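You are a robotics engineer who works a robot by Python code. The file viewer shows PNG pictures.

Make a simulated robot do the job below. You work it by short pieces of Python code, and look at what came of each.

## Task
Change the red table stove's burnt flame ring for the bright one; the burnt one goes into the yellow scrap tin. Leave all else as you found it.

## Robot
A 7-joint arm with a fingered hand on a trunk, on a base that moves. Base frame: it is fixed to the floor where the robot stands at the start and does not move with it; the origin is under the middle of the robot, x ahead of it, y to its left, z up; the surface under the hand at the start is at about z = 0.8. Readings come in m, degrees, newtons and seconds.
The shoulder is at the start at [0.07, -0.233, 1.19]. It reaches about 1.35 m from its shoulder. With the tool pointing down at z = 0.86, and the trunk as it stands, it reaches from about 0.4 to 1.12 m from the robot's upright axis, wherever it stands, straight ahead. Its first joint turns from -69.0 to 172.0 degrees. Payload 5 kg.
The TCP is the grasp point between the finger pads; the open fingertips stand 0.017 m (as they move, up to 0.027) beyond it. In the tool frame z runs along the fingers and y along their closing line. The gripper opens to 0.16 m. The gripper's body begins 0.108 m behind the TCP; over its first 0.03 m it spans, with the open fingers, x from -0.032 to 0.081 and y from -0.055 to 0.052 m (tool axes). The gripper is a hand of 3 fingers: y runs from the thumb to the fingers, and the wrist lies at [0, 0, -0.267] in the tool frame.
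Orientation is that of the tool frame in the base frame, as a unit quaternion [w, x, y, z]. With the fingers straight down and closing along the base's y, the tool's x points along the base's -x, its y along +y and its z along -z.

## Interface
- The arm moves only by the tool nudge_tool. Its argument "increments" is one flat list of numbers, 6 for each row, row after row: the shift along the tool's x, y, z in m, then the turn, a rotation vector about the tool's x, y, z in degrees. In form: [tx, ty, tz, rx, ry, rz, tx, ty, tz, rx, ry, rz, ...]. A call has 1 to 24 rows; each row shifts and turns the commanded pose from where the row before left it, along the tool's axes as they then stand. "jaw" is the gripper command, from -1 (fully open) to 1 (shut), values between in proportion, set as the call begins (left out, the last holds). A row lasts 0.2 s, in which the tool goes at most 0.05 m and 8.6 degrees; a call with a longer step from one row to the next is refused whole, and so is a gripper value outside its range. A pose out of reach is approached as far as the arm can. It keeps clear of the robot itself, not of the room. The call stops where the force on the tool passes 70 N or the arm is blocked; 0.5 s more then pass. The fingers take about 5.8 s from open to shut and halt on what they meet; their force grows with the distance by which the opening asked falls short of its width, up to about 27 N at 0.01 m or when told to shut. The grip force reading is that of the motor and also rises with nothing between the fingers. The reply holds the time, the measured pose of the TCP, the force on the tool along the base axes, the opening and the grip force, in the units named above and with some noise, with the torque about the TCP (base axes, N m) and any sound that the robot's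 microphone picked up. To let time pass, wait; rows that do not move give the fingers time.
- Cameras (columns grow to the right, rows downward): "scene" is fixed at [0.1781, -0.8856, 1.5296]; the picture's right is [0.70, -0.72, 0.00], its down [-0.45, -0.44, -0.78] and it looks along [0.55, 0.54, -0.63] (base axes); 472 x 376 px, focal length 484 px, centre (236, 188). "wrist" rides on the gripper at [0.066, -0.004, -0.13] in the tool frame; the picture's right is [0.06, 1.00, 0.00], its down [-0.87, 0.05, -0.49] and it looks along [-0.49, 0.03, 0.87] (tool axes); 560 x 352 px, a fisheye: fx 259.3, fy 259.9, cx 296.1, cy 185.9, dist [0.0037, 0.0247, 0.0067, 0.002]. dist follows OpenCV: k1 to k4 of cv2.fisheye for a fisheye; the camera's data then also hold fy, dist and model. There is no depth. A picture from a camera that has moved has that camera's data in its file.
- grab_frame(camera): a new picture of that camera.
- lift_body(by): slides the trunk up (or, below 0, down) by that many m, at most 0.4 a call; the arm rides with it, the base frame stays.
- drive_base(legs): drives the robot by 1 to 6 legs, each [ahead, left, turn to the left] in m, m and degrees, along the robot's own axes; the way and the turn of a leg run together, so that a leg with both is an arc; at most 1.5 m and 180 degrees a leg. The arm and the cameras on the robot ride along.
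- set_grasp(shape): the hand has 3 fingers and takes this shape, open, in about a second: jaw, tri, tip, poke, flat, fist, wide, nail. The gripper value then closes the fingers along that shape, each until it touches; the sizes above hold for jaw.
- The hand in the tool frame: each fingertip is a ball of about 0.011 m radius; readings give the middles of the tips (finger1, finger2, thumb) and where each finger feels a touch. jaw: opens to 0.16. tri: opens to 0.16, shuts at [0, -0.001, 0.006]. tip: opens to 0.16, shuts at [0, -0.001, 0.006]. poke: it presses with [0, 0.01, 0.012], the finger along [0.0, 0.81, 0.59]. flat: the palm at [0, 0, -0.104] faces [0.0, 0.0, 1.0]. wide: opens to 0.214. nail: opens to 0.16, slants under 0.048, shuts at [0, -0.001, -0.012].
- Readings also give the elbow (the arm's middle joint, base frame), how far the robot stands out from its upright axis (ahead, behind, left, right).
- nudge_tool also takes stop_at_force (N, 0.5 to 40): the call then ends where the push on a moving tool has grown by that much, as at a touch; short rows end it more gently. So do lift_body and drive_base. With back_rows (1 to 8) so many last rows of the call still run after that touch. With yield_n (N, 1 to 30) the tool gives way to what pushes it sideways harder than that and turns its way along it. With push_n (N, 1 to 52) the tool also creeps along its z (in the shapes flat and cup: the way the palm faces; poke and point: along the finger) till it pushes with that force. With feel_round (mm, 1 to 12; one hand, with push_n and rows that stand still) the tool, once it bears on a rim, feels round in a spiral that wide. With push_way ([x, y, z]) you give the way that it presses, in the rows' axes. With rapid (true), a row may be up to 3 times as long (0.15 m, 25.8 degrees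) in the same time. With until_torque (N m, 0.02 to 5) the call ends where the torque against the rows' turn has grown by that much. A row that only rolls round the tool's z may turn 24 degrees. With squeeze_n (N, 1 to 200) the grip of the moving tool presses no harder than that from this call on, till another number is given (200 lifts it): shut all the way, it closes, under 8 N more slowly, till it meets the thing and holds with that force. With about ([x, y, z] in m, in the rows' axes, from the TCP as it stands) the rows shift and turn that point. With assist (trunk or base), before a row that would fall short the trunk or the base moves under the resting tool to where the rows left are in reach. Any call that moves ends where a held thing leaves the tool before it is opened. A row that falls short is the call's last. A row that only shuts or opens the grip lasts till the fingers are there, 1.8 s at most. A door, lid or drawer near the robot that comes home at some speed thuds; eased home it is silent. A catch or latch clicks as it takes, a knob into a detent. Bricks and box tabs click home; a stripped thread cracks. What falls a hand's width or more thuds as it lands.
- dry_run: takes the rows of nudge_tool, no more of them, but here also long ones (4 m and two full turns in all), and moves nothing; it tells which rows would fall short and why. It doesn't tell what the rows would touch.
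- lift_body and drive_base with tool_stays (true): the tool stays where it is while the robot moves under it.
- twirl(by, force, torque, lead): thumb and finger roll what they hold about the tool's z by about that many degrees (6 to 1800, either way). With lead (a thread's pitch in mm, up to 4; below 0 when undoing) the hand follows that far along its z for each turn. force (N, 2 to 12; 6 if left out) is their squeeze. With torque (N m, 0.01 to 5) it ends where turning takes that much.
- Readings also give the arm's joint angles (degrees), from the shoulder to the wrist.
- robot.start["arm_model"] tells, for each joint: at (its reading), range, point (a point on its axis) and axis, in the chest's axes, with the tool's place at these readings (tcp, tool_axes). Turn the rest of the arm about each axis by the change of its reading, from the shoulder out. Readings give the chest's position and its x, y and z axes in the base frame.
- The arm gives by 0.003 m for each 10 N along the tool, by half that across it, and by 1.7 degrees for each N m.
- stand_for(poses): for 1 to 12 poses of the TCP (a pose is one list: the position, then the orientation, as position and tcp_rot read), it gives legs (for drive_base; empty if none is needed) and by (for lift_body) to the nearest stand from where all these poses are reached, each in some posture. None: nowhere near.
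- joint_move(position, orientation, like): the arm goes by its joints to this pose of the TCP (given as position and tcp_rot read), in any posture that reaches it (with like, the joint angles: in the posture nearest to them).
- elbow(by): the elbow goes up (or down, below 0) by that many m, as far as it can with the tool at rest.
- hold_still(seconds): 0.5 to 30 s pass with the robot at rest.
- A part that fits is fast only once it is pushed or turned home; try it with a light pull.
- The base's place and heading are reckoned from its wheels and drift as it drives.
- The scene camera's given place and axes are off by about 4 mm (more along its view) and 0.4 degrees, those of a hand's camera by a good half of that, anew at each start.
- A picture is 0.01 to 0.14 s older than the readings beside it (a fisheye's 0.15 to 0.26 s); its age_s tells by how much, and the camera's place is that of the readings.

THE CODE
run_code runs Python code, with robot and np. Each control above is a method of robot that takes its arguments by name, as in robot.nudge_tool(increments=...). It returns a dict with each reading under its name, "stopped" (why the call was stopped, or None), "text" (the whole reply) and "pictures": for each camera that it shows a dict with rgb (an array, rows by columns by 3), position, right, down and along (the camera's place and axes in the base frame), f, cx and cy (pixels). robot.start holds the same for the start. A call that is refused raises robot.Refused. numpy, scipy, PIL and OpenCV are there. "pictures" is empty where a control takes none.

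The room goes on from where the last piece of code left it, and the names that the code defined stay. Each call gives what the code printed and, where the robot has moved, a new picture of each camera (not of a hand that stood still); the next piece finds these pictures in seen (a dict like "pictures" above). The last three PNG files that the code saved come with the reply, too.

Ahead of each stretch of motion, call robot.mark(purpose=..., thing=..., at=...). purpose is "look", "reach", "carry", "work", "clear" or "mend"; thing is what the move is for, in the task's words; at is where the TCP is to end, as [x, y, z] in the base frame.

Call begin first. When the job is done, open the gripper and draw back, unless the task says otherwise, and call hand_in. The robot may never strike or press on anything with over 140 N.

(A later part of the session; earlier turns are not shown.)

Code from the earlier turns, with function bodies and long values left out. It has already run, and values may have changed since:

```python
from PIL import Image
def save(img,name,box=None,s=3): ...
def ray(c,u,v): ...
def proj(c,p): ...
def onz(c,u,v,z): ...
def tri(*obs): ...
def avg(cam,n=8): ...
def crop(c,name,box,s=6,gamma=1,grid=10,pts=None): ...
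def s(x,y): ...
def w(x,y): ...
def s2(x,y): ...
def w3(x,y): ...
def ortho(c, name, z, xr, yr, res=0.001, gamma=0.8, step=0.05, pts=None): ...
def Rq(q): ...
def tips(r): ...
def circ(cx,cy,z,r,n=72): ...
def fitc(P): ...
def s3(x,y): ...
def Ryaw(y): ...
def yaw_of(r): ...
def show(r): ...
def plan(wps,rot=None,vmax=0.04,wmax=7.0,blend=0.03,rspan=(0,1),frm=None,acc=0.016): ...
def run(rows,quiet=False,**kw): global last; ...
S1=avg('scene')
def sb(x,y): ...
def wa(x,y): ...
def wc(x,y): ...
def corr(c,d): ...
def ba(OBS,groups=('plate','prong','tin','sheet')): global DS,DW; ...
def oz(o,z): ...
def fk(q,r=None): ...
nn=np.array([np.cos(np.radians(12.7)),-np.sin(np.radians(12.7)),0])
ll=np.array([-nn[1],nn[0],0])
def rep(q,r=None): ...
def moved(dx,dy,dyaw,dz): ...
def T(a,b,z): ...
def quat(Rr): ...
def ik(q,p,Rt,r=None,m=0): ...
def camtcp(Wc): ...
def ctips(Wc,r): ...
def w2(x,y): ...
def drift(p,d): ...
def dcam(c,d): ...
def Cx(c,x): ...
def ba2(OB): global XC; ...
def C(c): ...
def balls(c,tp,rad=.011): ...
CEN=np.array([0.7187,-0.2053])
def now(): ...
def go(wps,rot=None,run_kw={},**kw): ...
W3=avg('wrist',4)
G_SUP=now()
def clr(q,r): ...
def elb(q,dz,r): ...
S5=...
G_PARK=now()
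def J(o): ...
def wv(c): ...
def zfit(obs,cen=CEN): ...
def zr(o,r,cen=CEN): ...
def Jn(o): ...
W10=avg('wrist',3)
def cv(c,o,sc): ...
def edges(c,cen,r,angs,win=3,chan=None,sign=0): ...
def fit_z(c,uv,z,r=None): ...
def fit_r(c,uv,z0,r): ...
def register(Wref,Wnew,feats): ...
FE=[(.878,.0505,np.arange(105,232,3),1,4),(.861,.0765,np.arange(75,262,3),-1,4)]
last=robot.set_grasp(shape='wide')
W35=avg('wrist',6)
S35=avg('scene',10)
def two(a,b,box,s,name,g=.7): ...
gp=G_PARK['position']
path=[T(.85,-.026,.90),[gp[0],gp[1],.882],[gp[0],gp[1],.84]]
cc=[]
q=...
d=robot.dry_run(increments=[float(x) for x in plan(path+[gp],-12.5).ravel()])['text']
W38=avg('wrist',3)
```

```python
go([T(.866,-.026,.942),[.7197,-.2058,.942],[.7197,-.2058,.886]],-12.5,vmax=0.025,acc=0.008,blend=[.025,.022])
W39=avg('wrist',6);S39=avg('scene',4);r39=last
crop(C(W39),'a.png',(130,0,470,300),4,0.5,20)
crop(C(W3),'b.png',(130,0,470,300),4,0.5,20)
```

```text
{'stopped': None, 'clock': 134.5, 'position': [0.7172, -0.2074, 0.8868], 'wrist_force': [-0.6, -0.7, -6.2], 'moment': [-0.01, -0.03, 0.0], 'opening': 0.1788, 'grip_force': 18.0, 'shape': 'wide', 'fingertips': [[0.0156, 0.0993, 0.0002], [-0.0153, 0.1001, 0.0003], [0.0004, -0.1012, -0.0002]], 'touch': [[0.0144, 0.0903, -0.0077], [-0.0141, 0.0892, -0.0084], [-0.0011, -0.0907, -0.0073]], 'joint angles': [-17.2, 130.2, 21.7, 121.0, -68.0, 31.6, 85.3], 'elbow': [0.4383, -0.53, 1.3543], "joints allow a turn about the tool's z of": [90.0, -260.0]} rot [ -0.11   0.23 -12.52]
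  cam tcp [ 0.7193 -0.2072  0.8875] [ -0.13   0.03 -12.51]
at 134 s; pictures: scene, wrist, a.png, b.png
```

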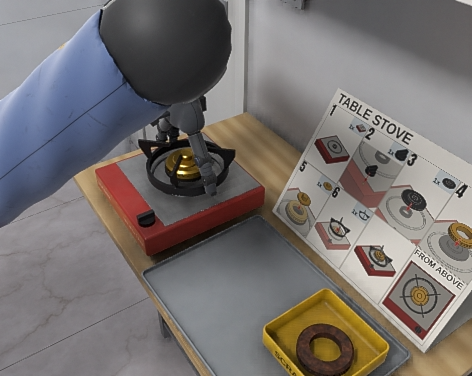

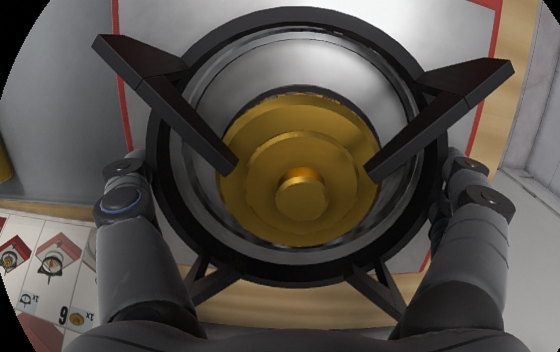

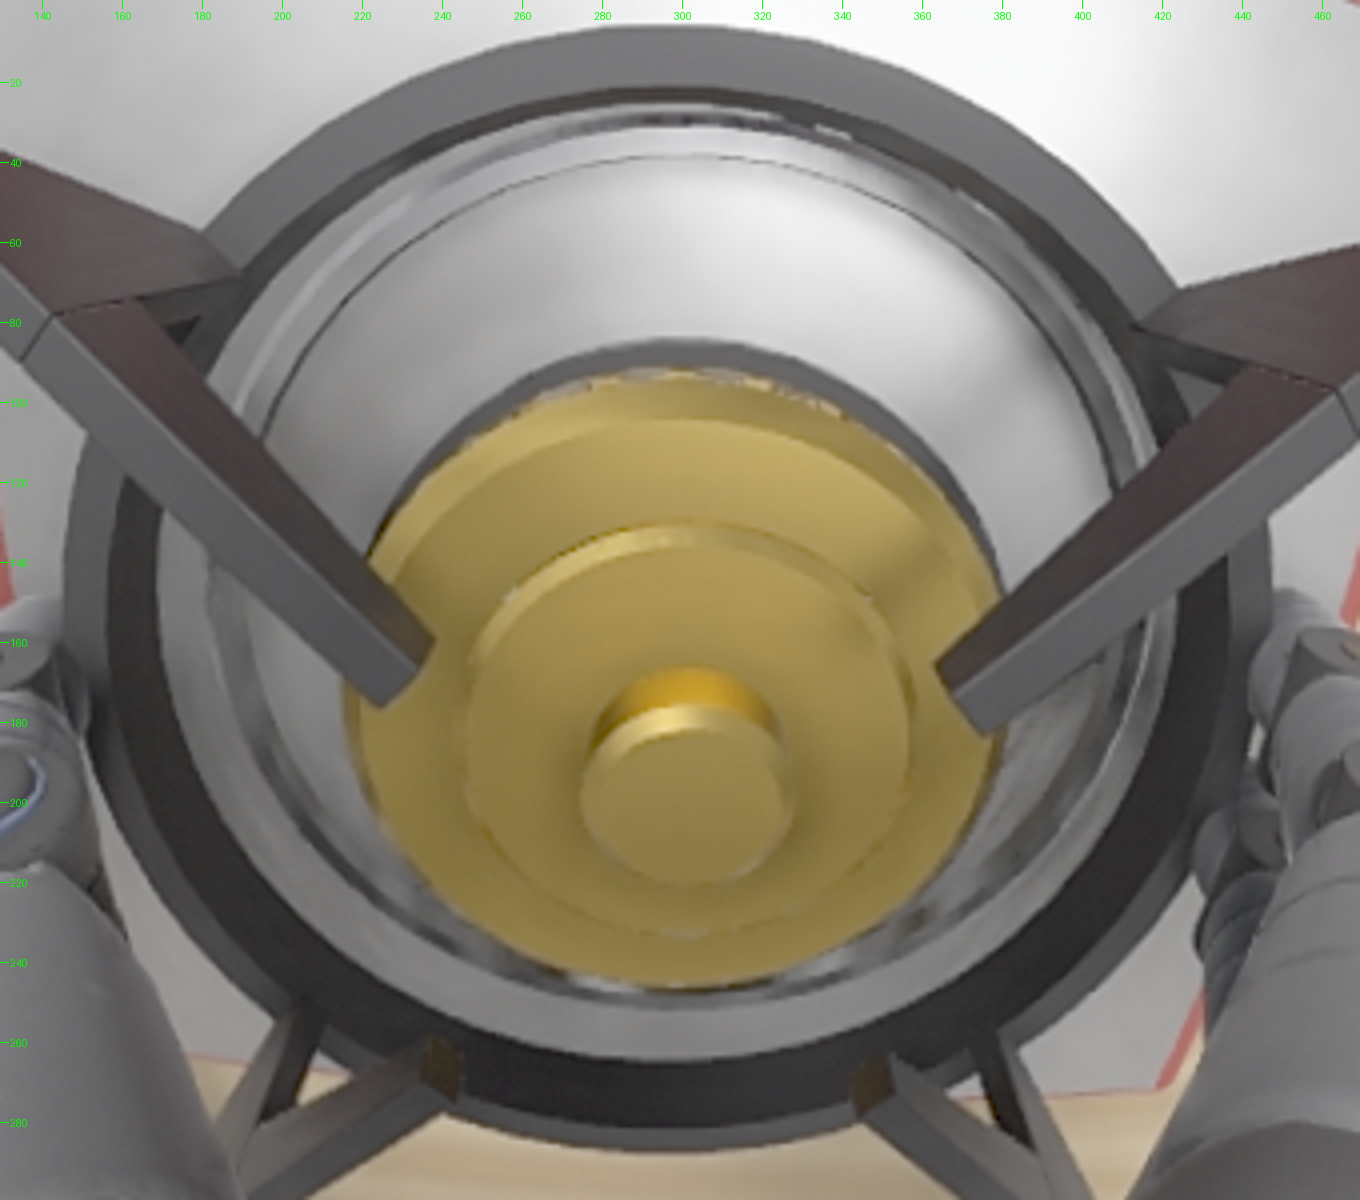

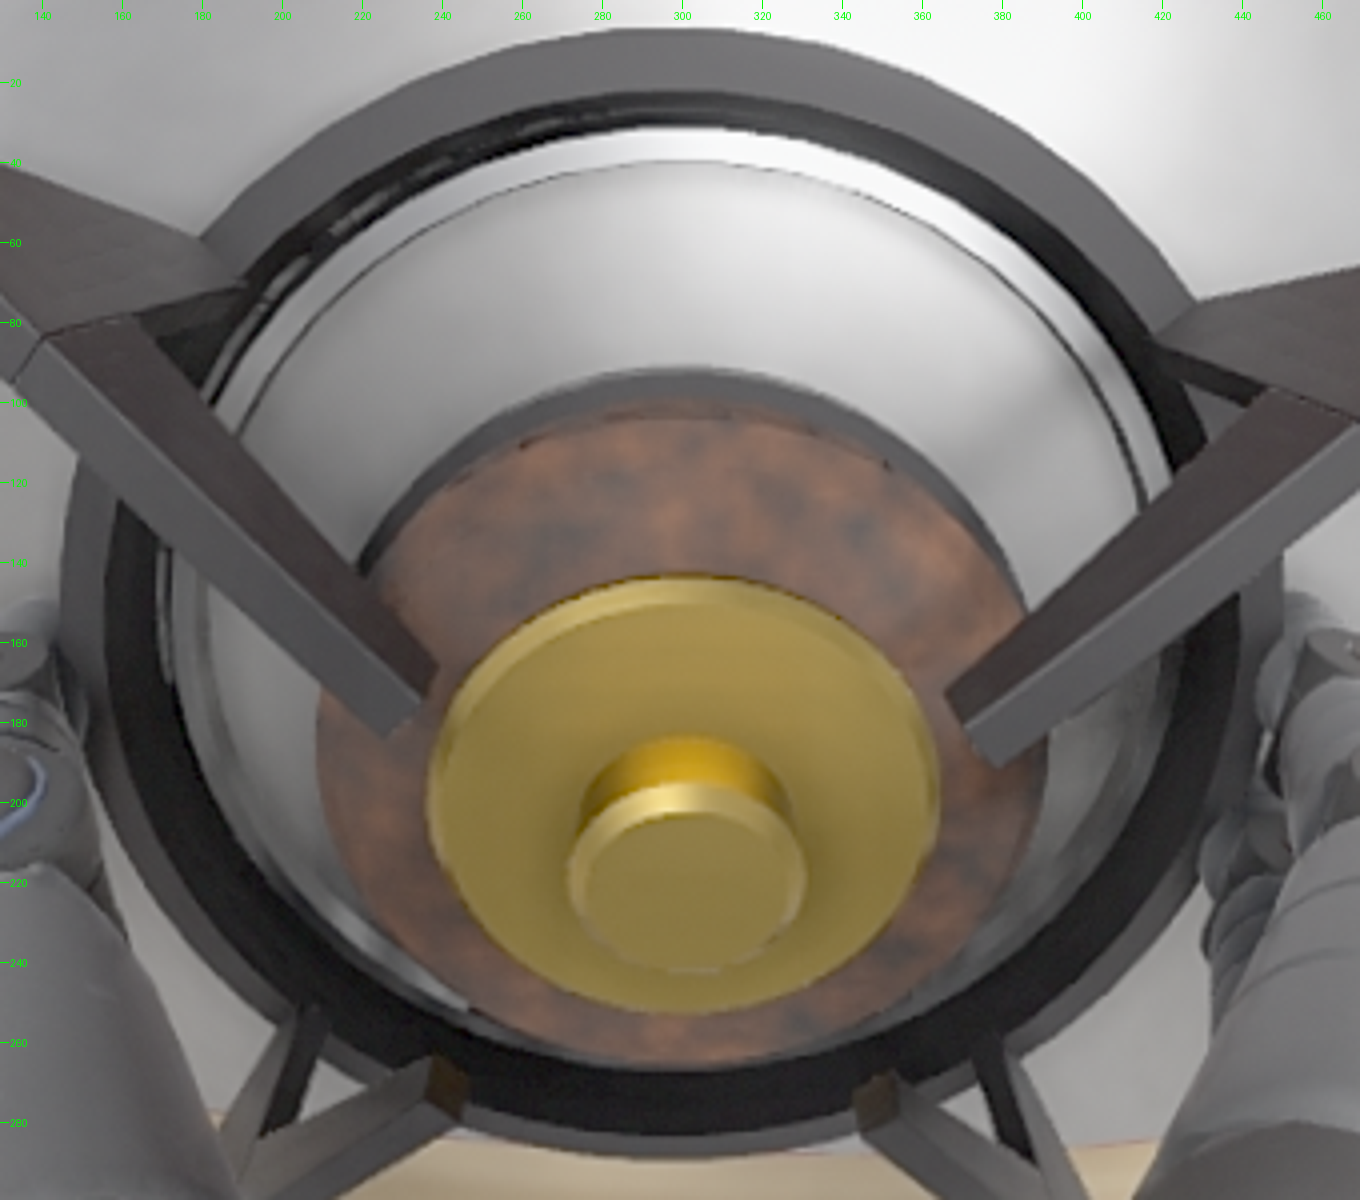

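```python
angs=np.r_[np.arange(135,200,3),np.arange(-35,12,3),np.arange(45,65,3),np.arange(270,290,3),np.arange(92,100,3),np.arange(235,250,3)]
for nm,Wc,zt,kn in(('old',W3,.8805,(688,892)),('new',W39,.895,(686,810))):
    c=C(Wc);p=camtcp(Wc)[0]
    e=edges(c,np.r_[p[:2],zt],.0915,angs,4,None,1);h=fit_r(c,e,zt,.0912)
    e=edges(c,np.r_[CEN+[.001,0],.861],.0767,np.arange(118,218,3),3,None,-1);rm=fit_z(c,e,.861,.0767)
    k=oz(cv(Wc,(130,0),4)(*kn),.9155)
    print(nm,'tcp',p.round(4),'hoop',h,'rim',rm,'knob',k.round(4),'hoop-rim',(h[:2]-rm[:2]).round(4),'hoop-knob',(h[:2]-k[:2]).round(4))
c=C(W39);e=edges(c,np.r_[h[:2],.875],.084,angs,4,None,-1);print(fit_z(c,e,.875),fit_z(c,e,.873))
```

```text
old tcp [ 0.7176 -0.2073  0.8721] hoop [ 0.71877 -0.2064   0.88018  0.0001 ] rim [ 0.7199  -0.20554  0.0771   0.00008] knob [ 0.7182 -0.2055  0.9155] hoop-rim [-0.0011 -0.0009] hoop-knob [ 0.0006 -0.0009]
new tcp [ 0.7193 -0.2072  0.8875] hoop [ 0.71986 -0.20692  0.89386  0.00021] rim [ 0.71997 -0.20446  0.0769   0.00006] knob [ 0.7192 -0.2052  0.9155] hoop-rim [-0.0001 -0.0025] hoop-knob [ 0.0006 -0.0017]
[ 0.72031 -0.20714  0.08422  0.00025] [ 0.72124 -0.20728  0.08538  0.00025]
at 134 s; pictures: none, as the robot has not moved
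```

```python
n=now();Rt=Rq(n['tcp_rot'])
rows=[np.r_[Rt.inv().apply([0.0003,0.0021,-.002]),0,0,0]]+[[0,0,.003,0,0,0]]*7
run(rows,stop_at_force=5);n=now();print(n)
W40=avg('wrist',6);S40=avg('scene',4)
def chk(Wc):
    c=C(Wc);p=camtcp(Wc)[0]
    e=edges(c,np.r_[CEN,.8805],.0912,angs,5,None,1);h=fit_r(c,e,.8805,.0912)
    e=edges(c,np.r_[CEN+[.001,0],.861],.0767,np.arange(118,218,3),3,None,-1);rm=fit_z(c,e,.861,.0767);print('hoop',h,'rim',rm)
chk(W40)
crop(C(W40),'a.png',(130,0,470,300),4,0.5,20)
```

```text
{'stopped': "stopped in row 7: the force on the tool changed by as much as was asked; the commanded pose now lies on the row's line, as far along as the tool got", 'clock': 136.3, 'position': [0.718, -0.2056, 0.8733], 'wrist_force': [-0.2, -0.4, -2.7], 'moment': [0.09, 0.03, -0.02], 'opening': 0.1788, 'grip_force': 18.0, 'shape': 'wide', 'fingertips': [[0.0156, 0.0993, 0.0002], [-0.0144, 0.0987, 0.0008], [0.0004, -0.1012, -0.0002]], 'touch': [[0.0137, 0.0897, -0.0064], [-0.0134, 0.09, -0.0078], [-0.0007, -0.0899, -0.0071]], 'joint angles': [-18.3, 129.9, 21.6, 121.4, -67.1, 30.4, 85.9], 'elbow': [0.4452, -0.5289, 1.3509], "joints allow a turn about the tool's z of": [80.0, -260.0], 'stopped in row 7': "the force on the tool changed by as much as was asked; the commanded pose now lies on the row's line, as far along as the tool got"} rot [  0.     0.23 -12.52]
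{'position': array([ 0.71949692, -0.20596574,  0.87370335]), 'tcp_rot': [-0.0006964491227642058, 0.10887939903122953, 0.9940544526340864, 0.0007325459471434737]}
hoop [ 0.71952 -0.20584  0.87975  0.0001 ] rim [ 0.71972 -0.20522  0.0766   0.00007]
at 136 s; pictures: scene, wrist, a.png
```

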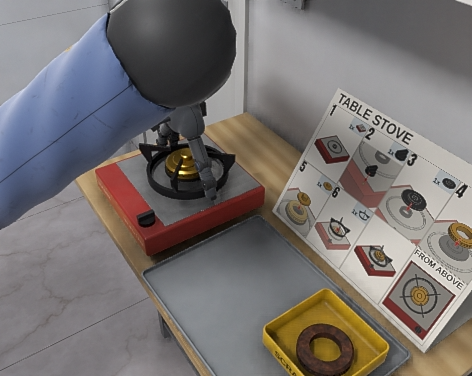

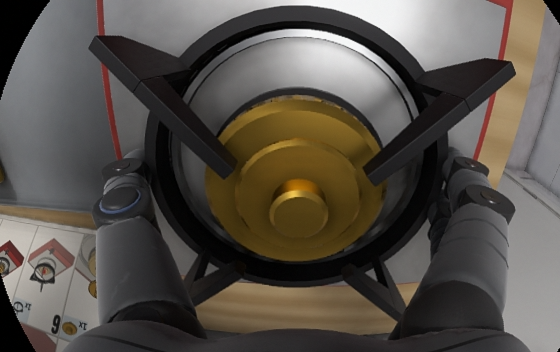

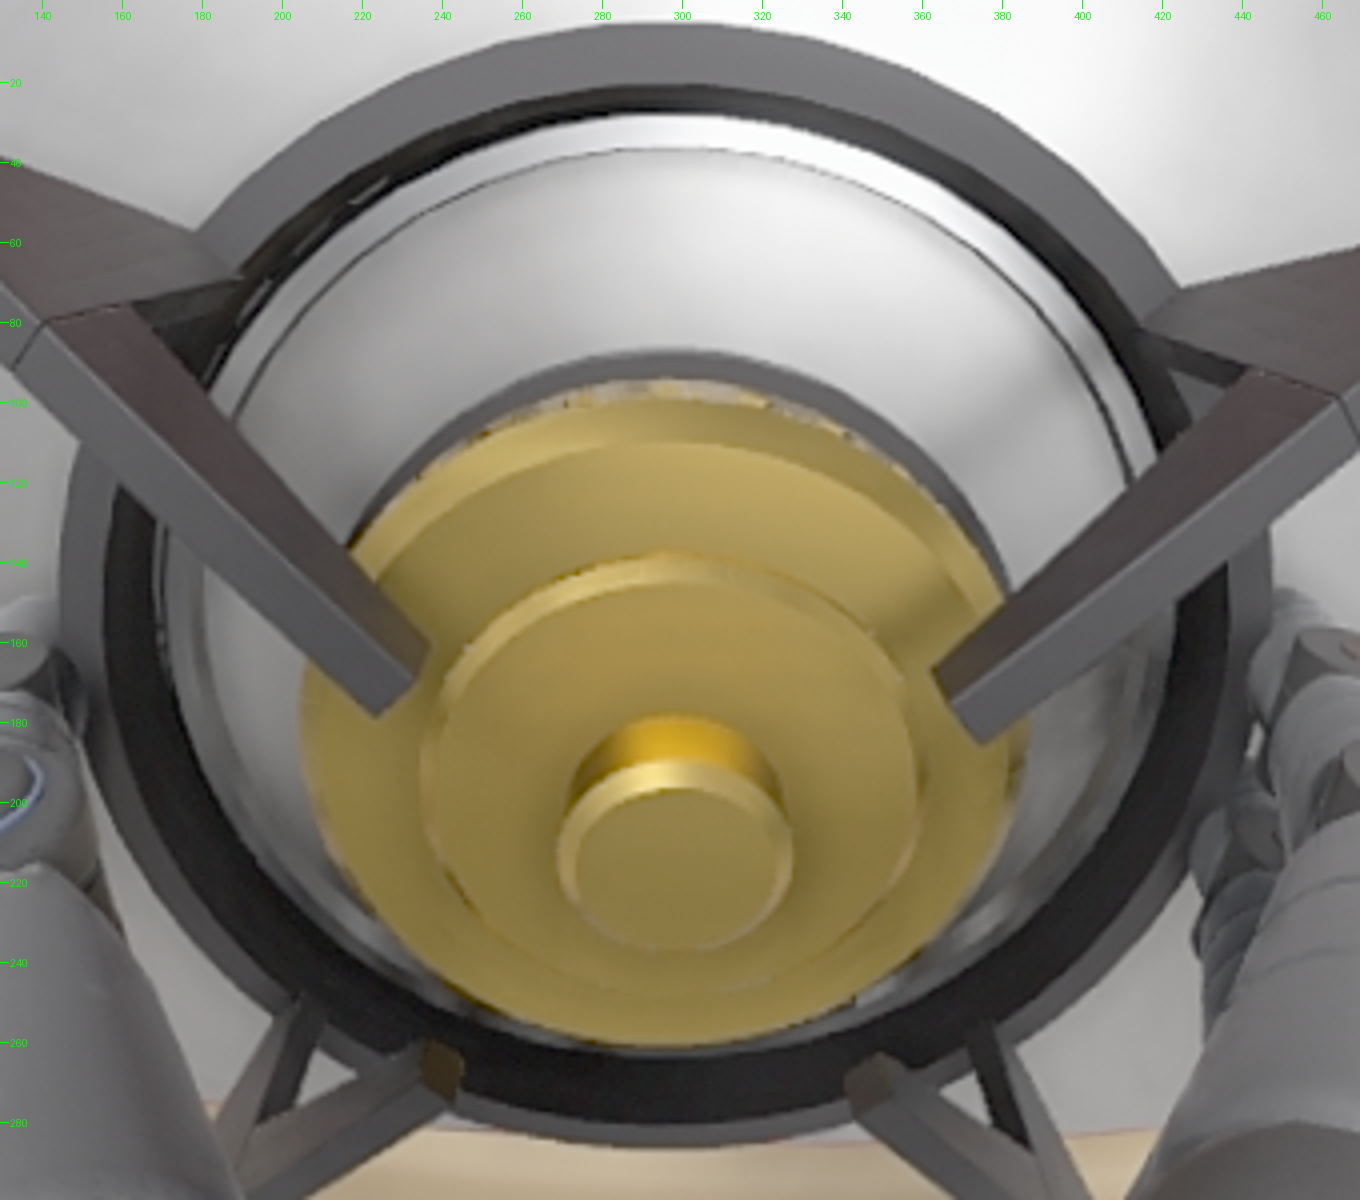

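```python
n=now()['position']
robot.mark(purpose='clear',thing='pan support',at=[.665,-.195,1.04])
run(np.zeros((1,6)),jaw=-1)
go([[n[0],n[1],.96],[.665,-.195,1.04]],-12.5,vmax=0.03,acc=0.009,blend=.03)
W41=avg('wrist',6);S41=avg('scene',8)
def two(a,b,box,s,name,g=.7):
    ims=[np.array(Image.fromarray((255*(np.asarray(c['rgb'],float)/255)**g).astype(np.uint8)).crop(box).resize(((box[2]-box[0])*s,(box[3]-box[1])*s),Image.BICUBIC)) for c in(a,b)]
    Image.fromarray(np.hstack(ims)).save(name)
two(S1,S41,(125,110,245,235),7,'a.png');two(S1,S41,(60,80,472,376),2,'b.png')
crop(C(W41),'c.png',(0,0,560,352),3,0.7,20)
```

```text
{'stopped': None, 'clock': 137.6, 'position': [0.7171, -0.2049, 0.8738], 'wrist_force': [0.1, -0.6, 0.6], 'mean force': [0.26, -0.68, -0.46], 'moment': [-0.01, -0.02, 0.01], 'opening': 0.2108, 'grip_force': 0.0, 'shape': 'wide', 'fingertips': [[0.0157, 0.1165, -0.0109], [-0.0156, 0.1181, -0.0111], [-0.0002, -0.1196, -0.0153]], 'joint angles': [-18.3, 130.0, 21.6, 121.5, -67.1, 30.4, 86.0], 'elbow': [0.4441, -0.5294, 1.3516], "joints allow a turn about the tool's z of": [80.0, -260.0]} rot [ -0.11   0.23 -12.52]
{'stopped': None, 'clock': 139.8, 'position': [0.6638, -0.1955, 1.04], 'wrist_force': [0.0, 0.2, 0.4], 'moment': [0.0, -0.04, 0.02], 'opening': 0.2115, 'grip_force': 0.2, 'shape': 'wide', 'fingertips': [[0.0157, 0.1165, -0.0109], [-0.0156, 0.1181, -0.0111], [-0.0002, -0.1196, -0.0153]], 'joint angles': [-4.0, 137.9, 21.9, 119.6, -72.5, 47.1, 82.8], 'elbow': [0.345, -0.5054, 1.4304], "joints allow a turn about the tool's z of": [90.0, -250.0]} rot [  0.11   0.   -12.52]
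  cam tcp [ 0.6651 -0.1957  1.0402] [  0.04  -0.14 -12.44]
at 140 s; pictures: scene, wrist, a.png, b.png, c.png
```

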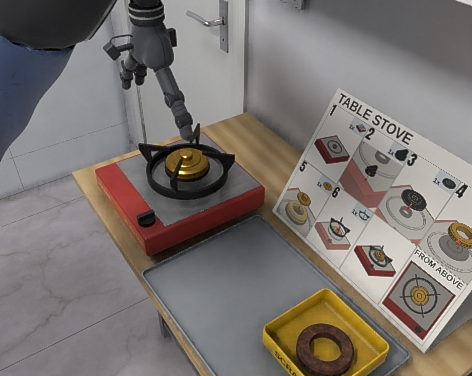

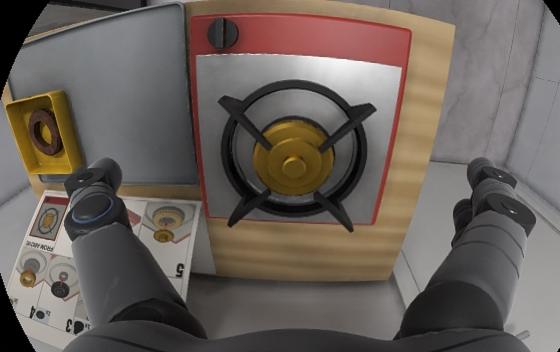

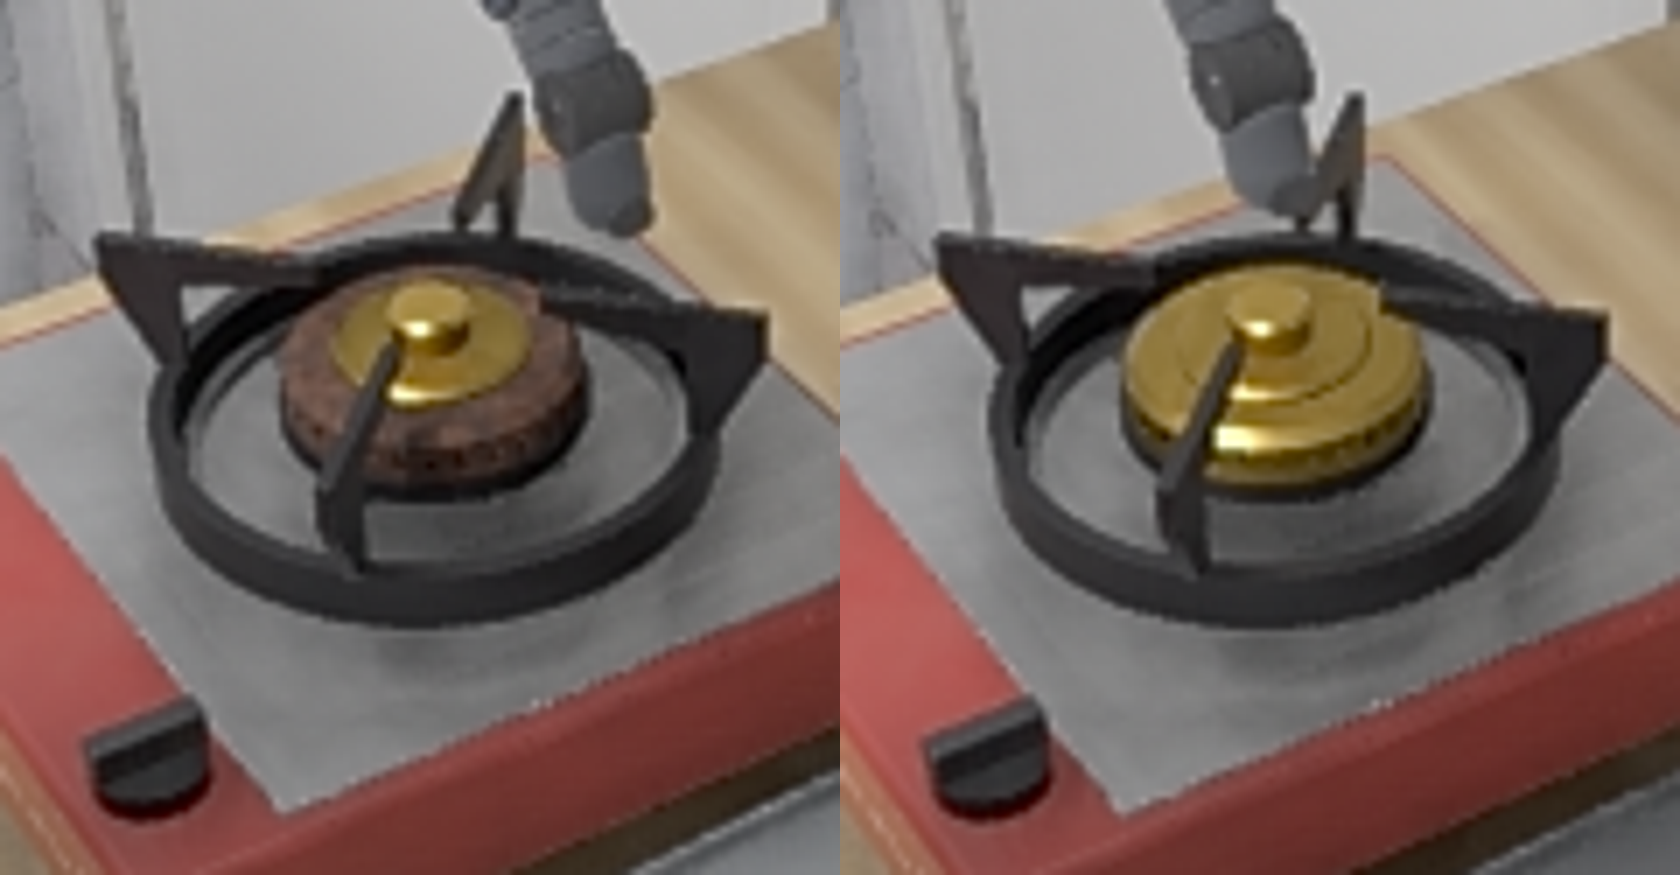

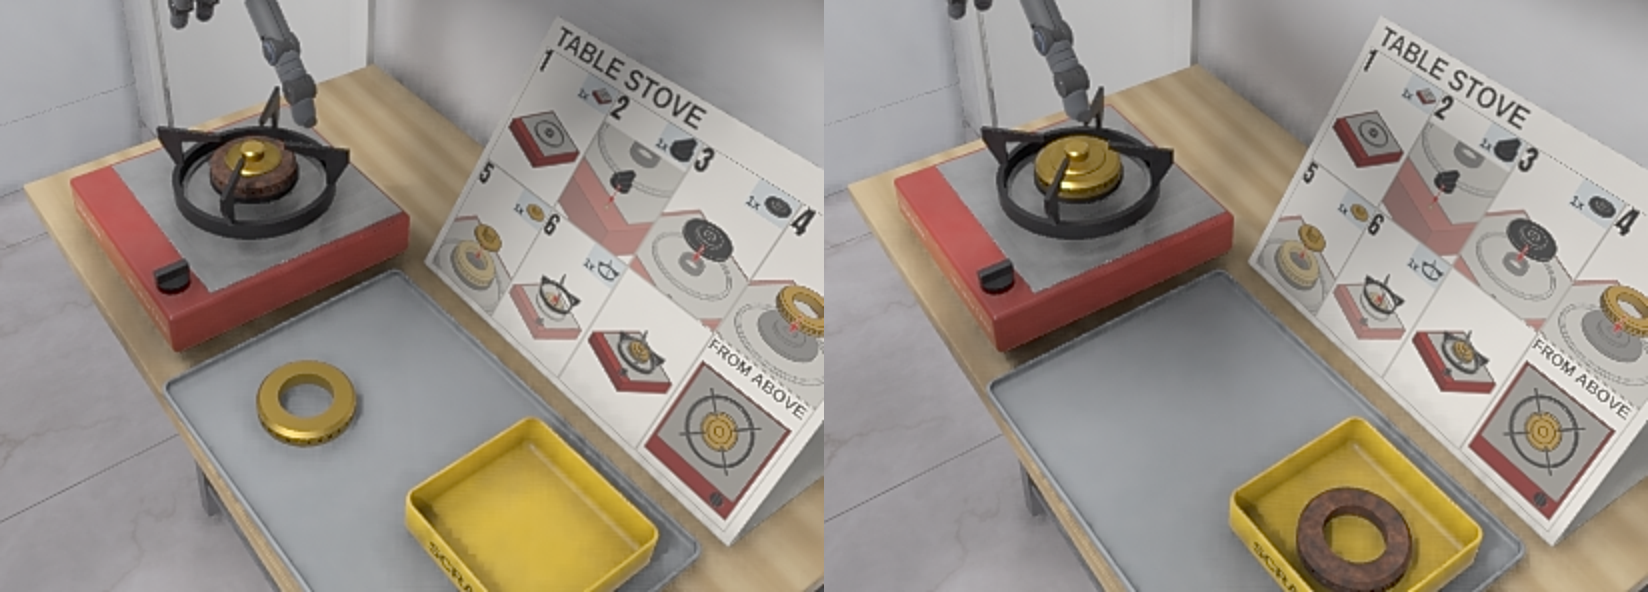

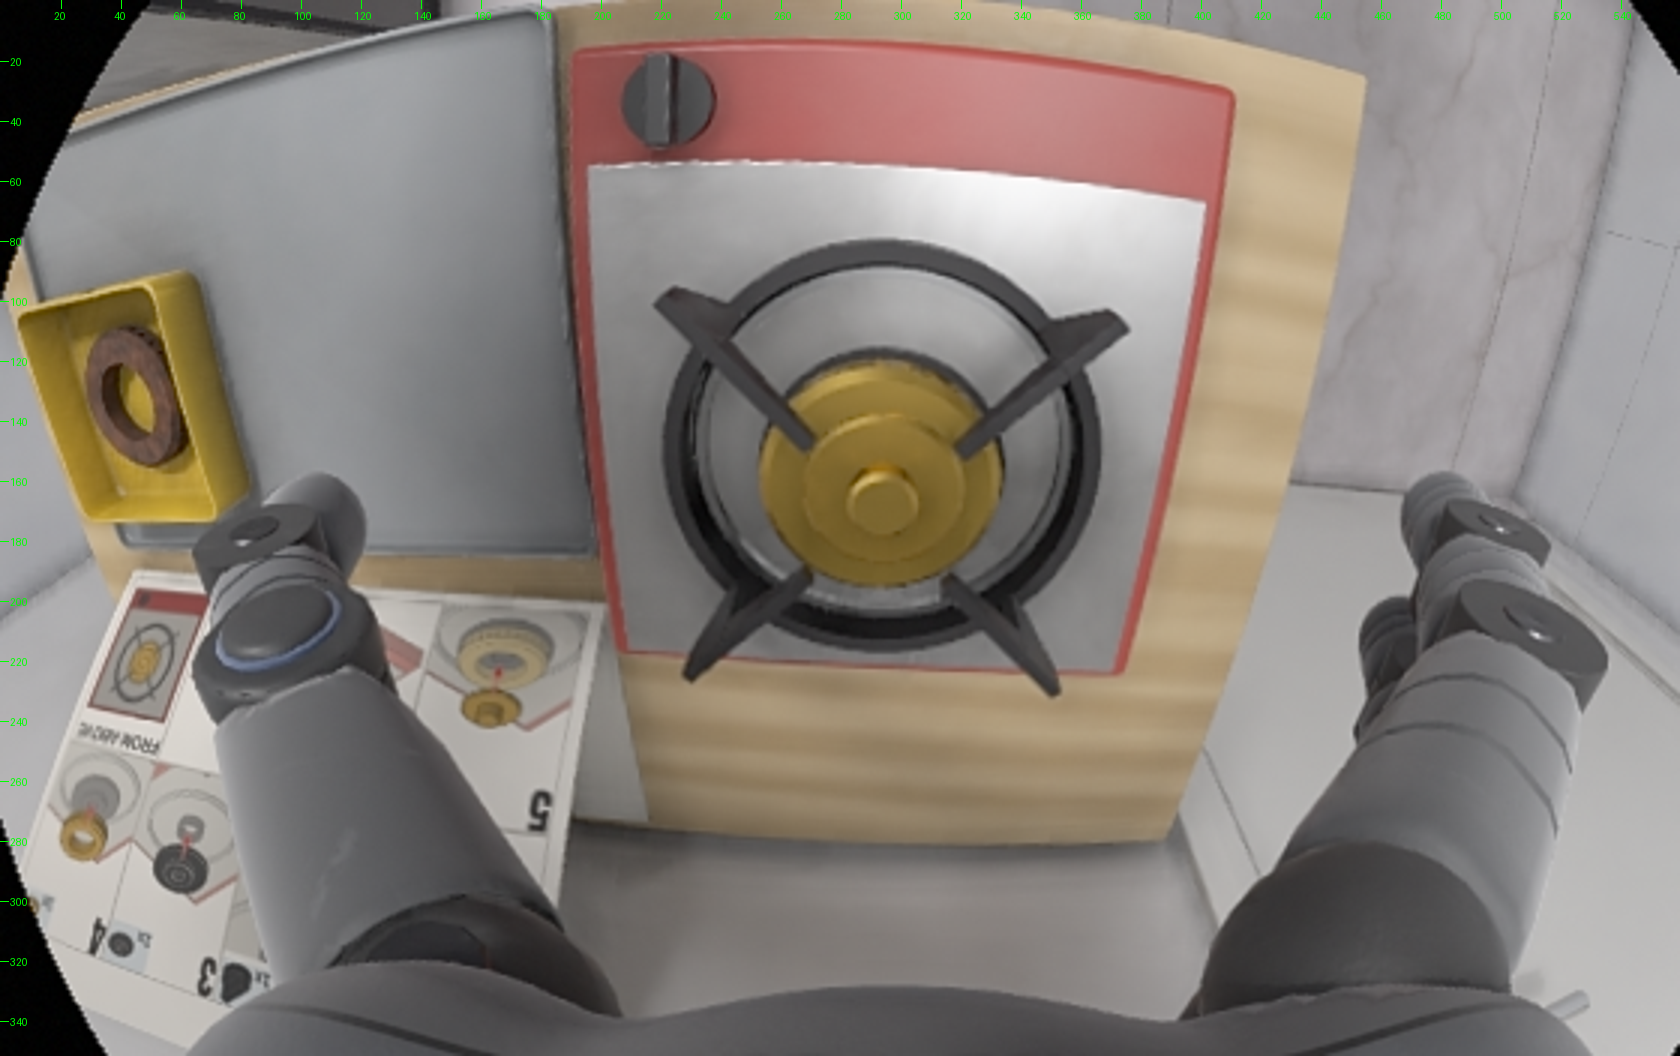

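Request:
hand_in()

```text
Handed in.
```

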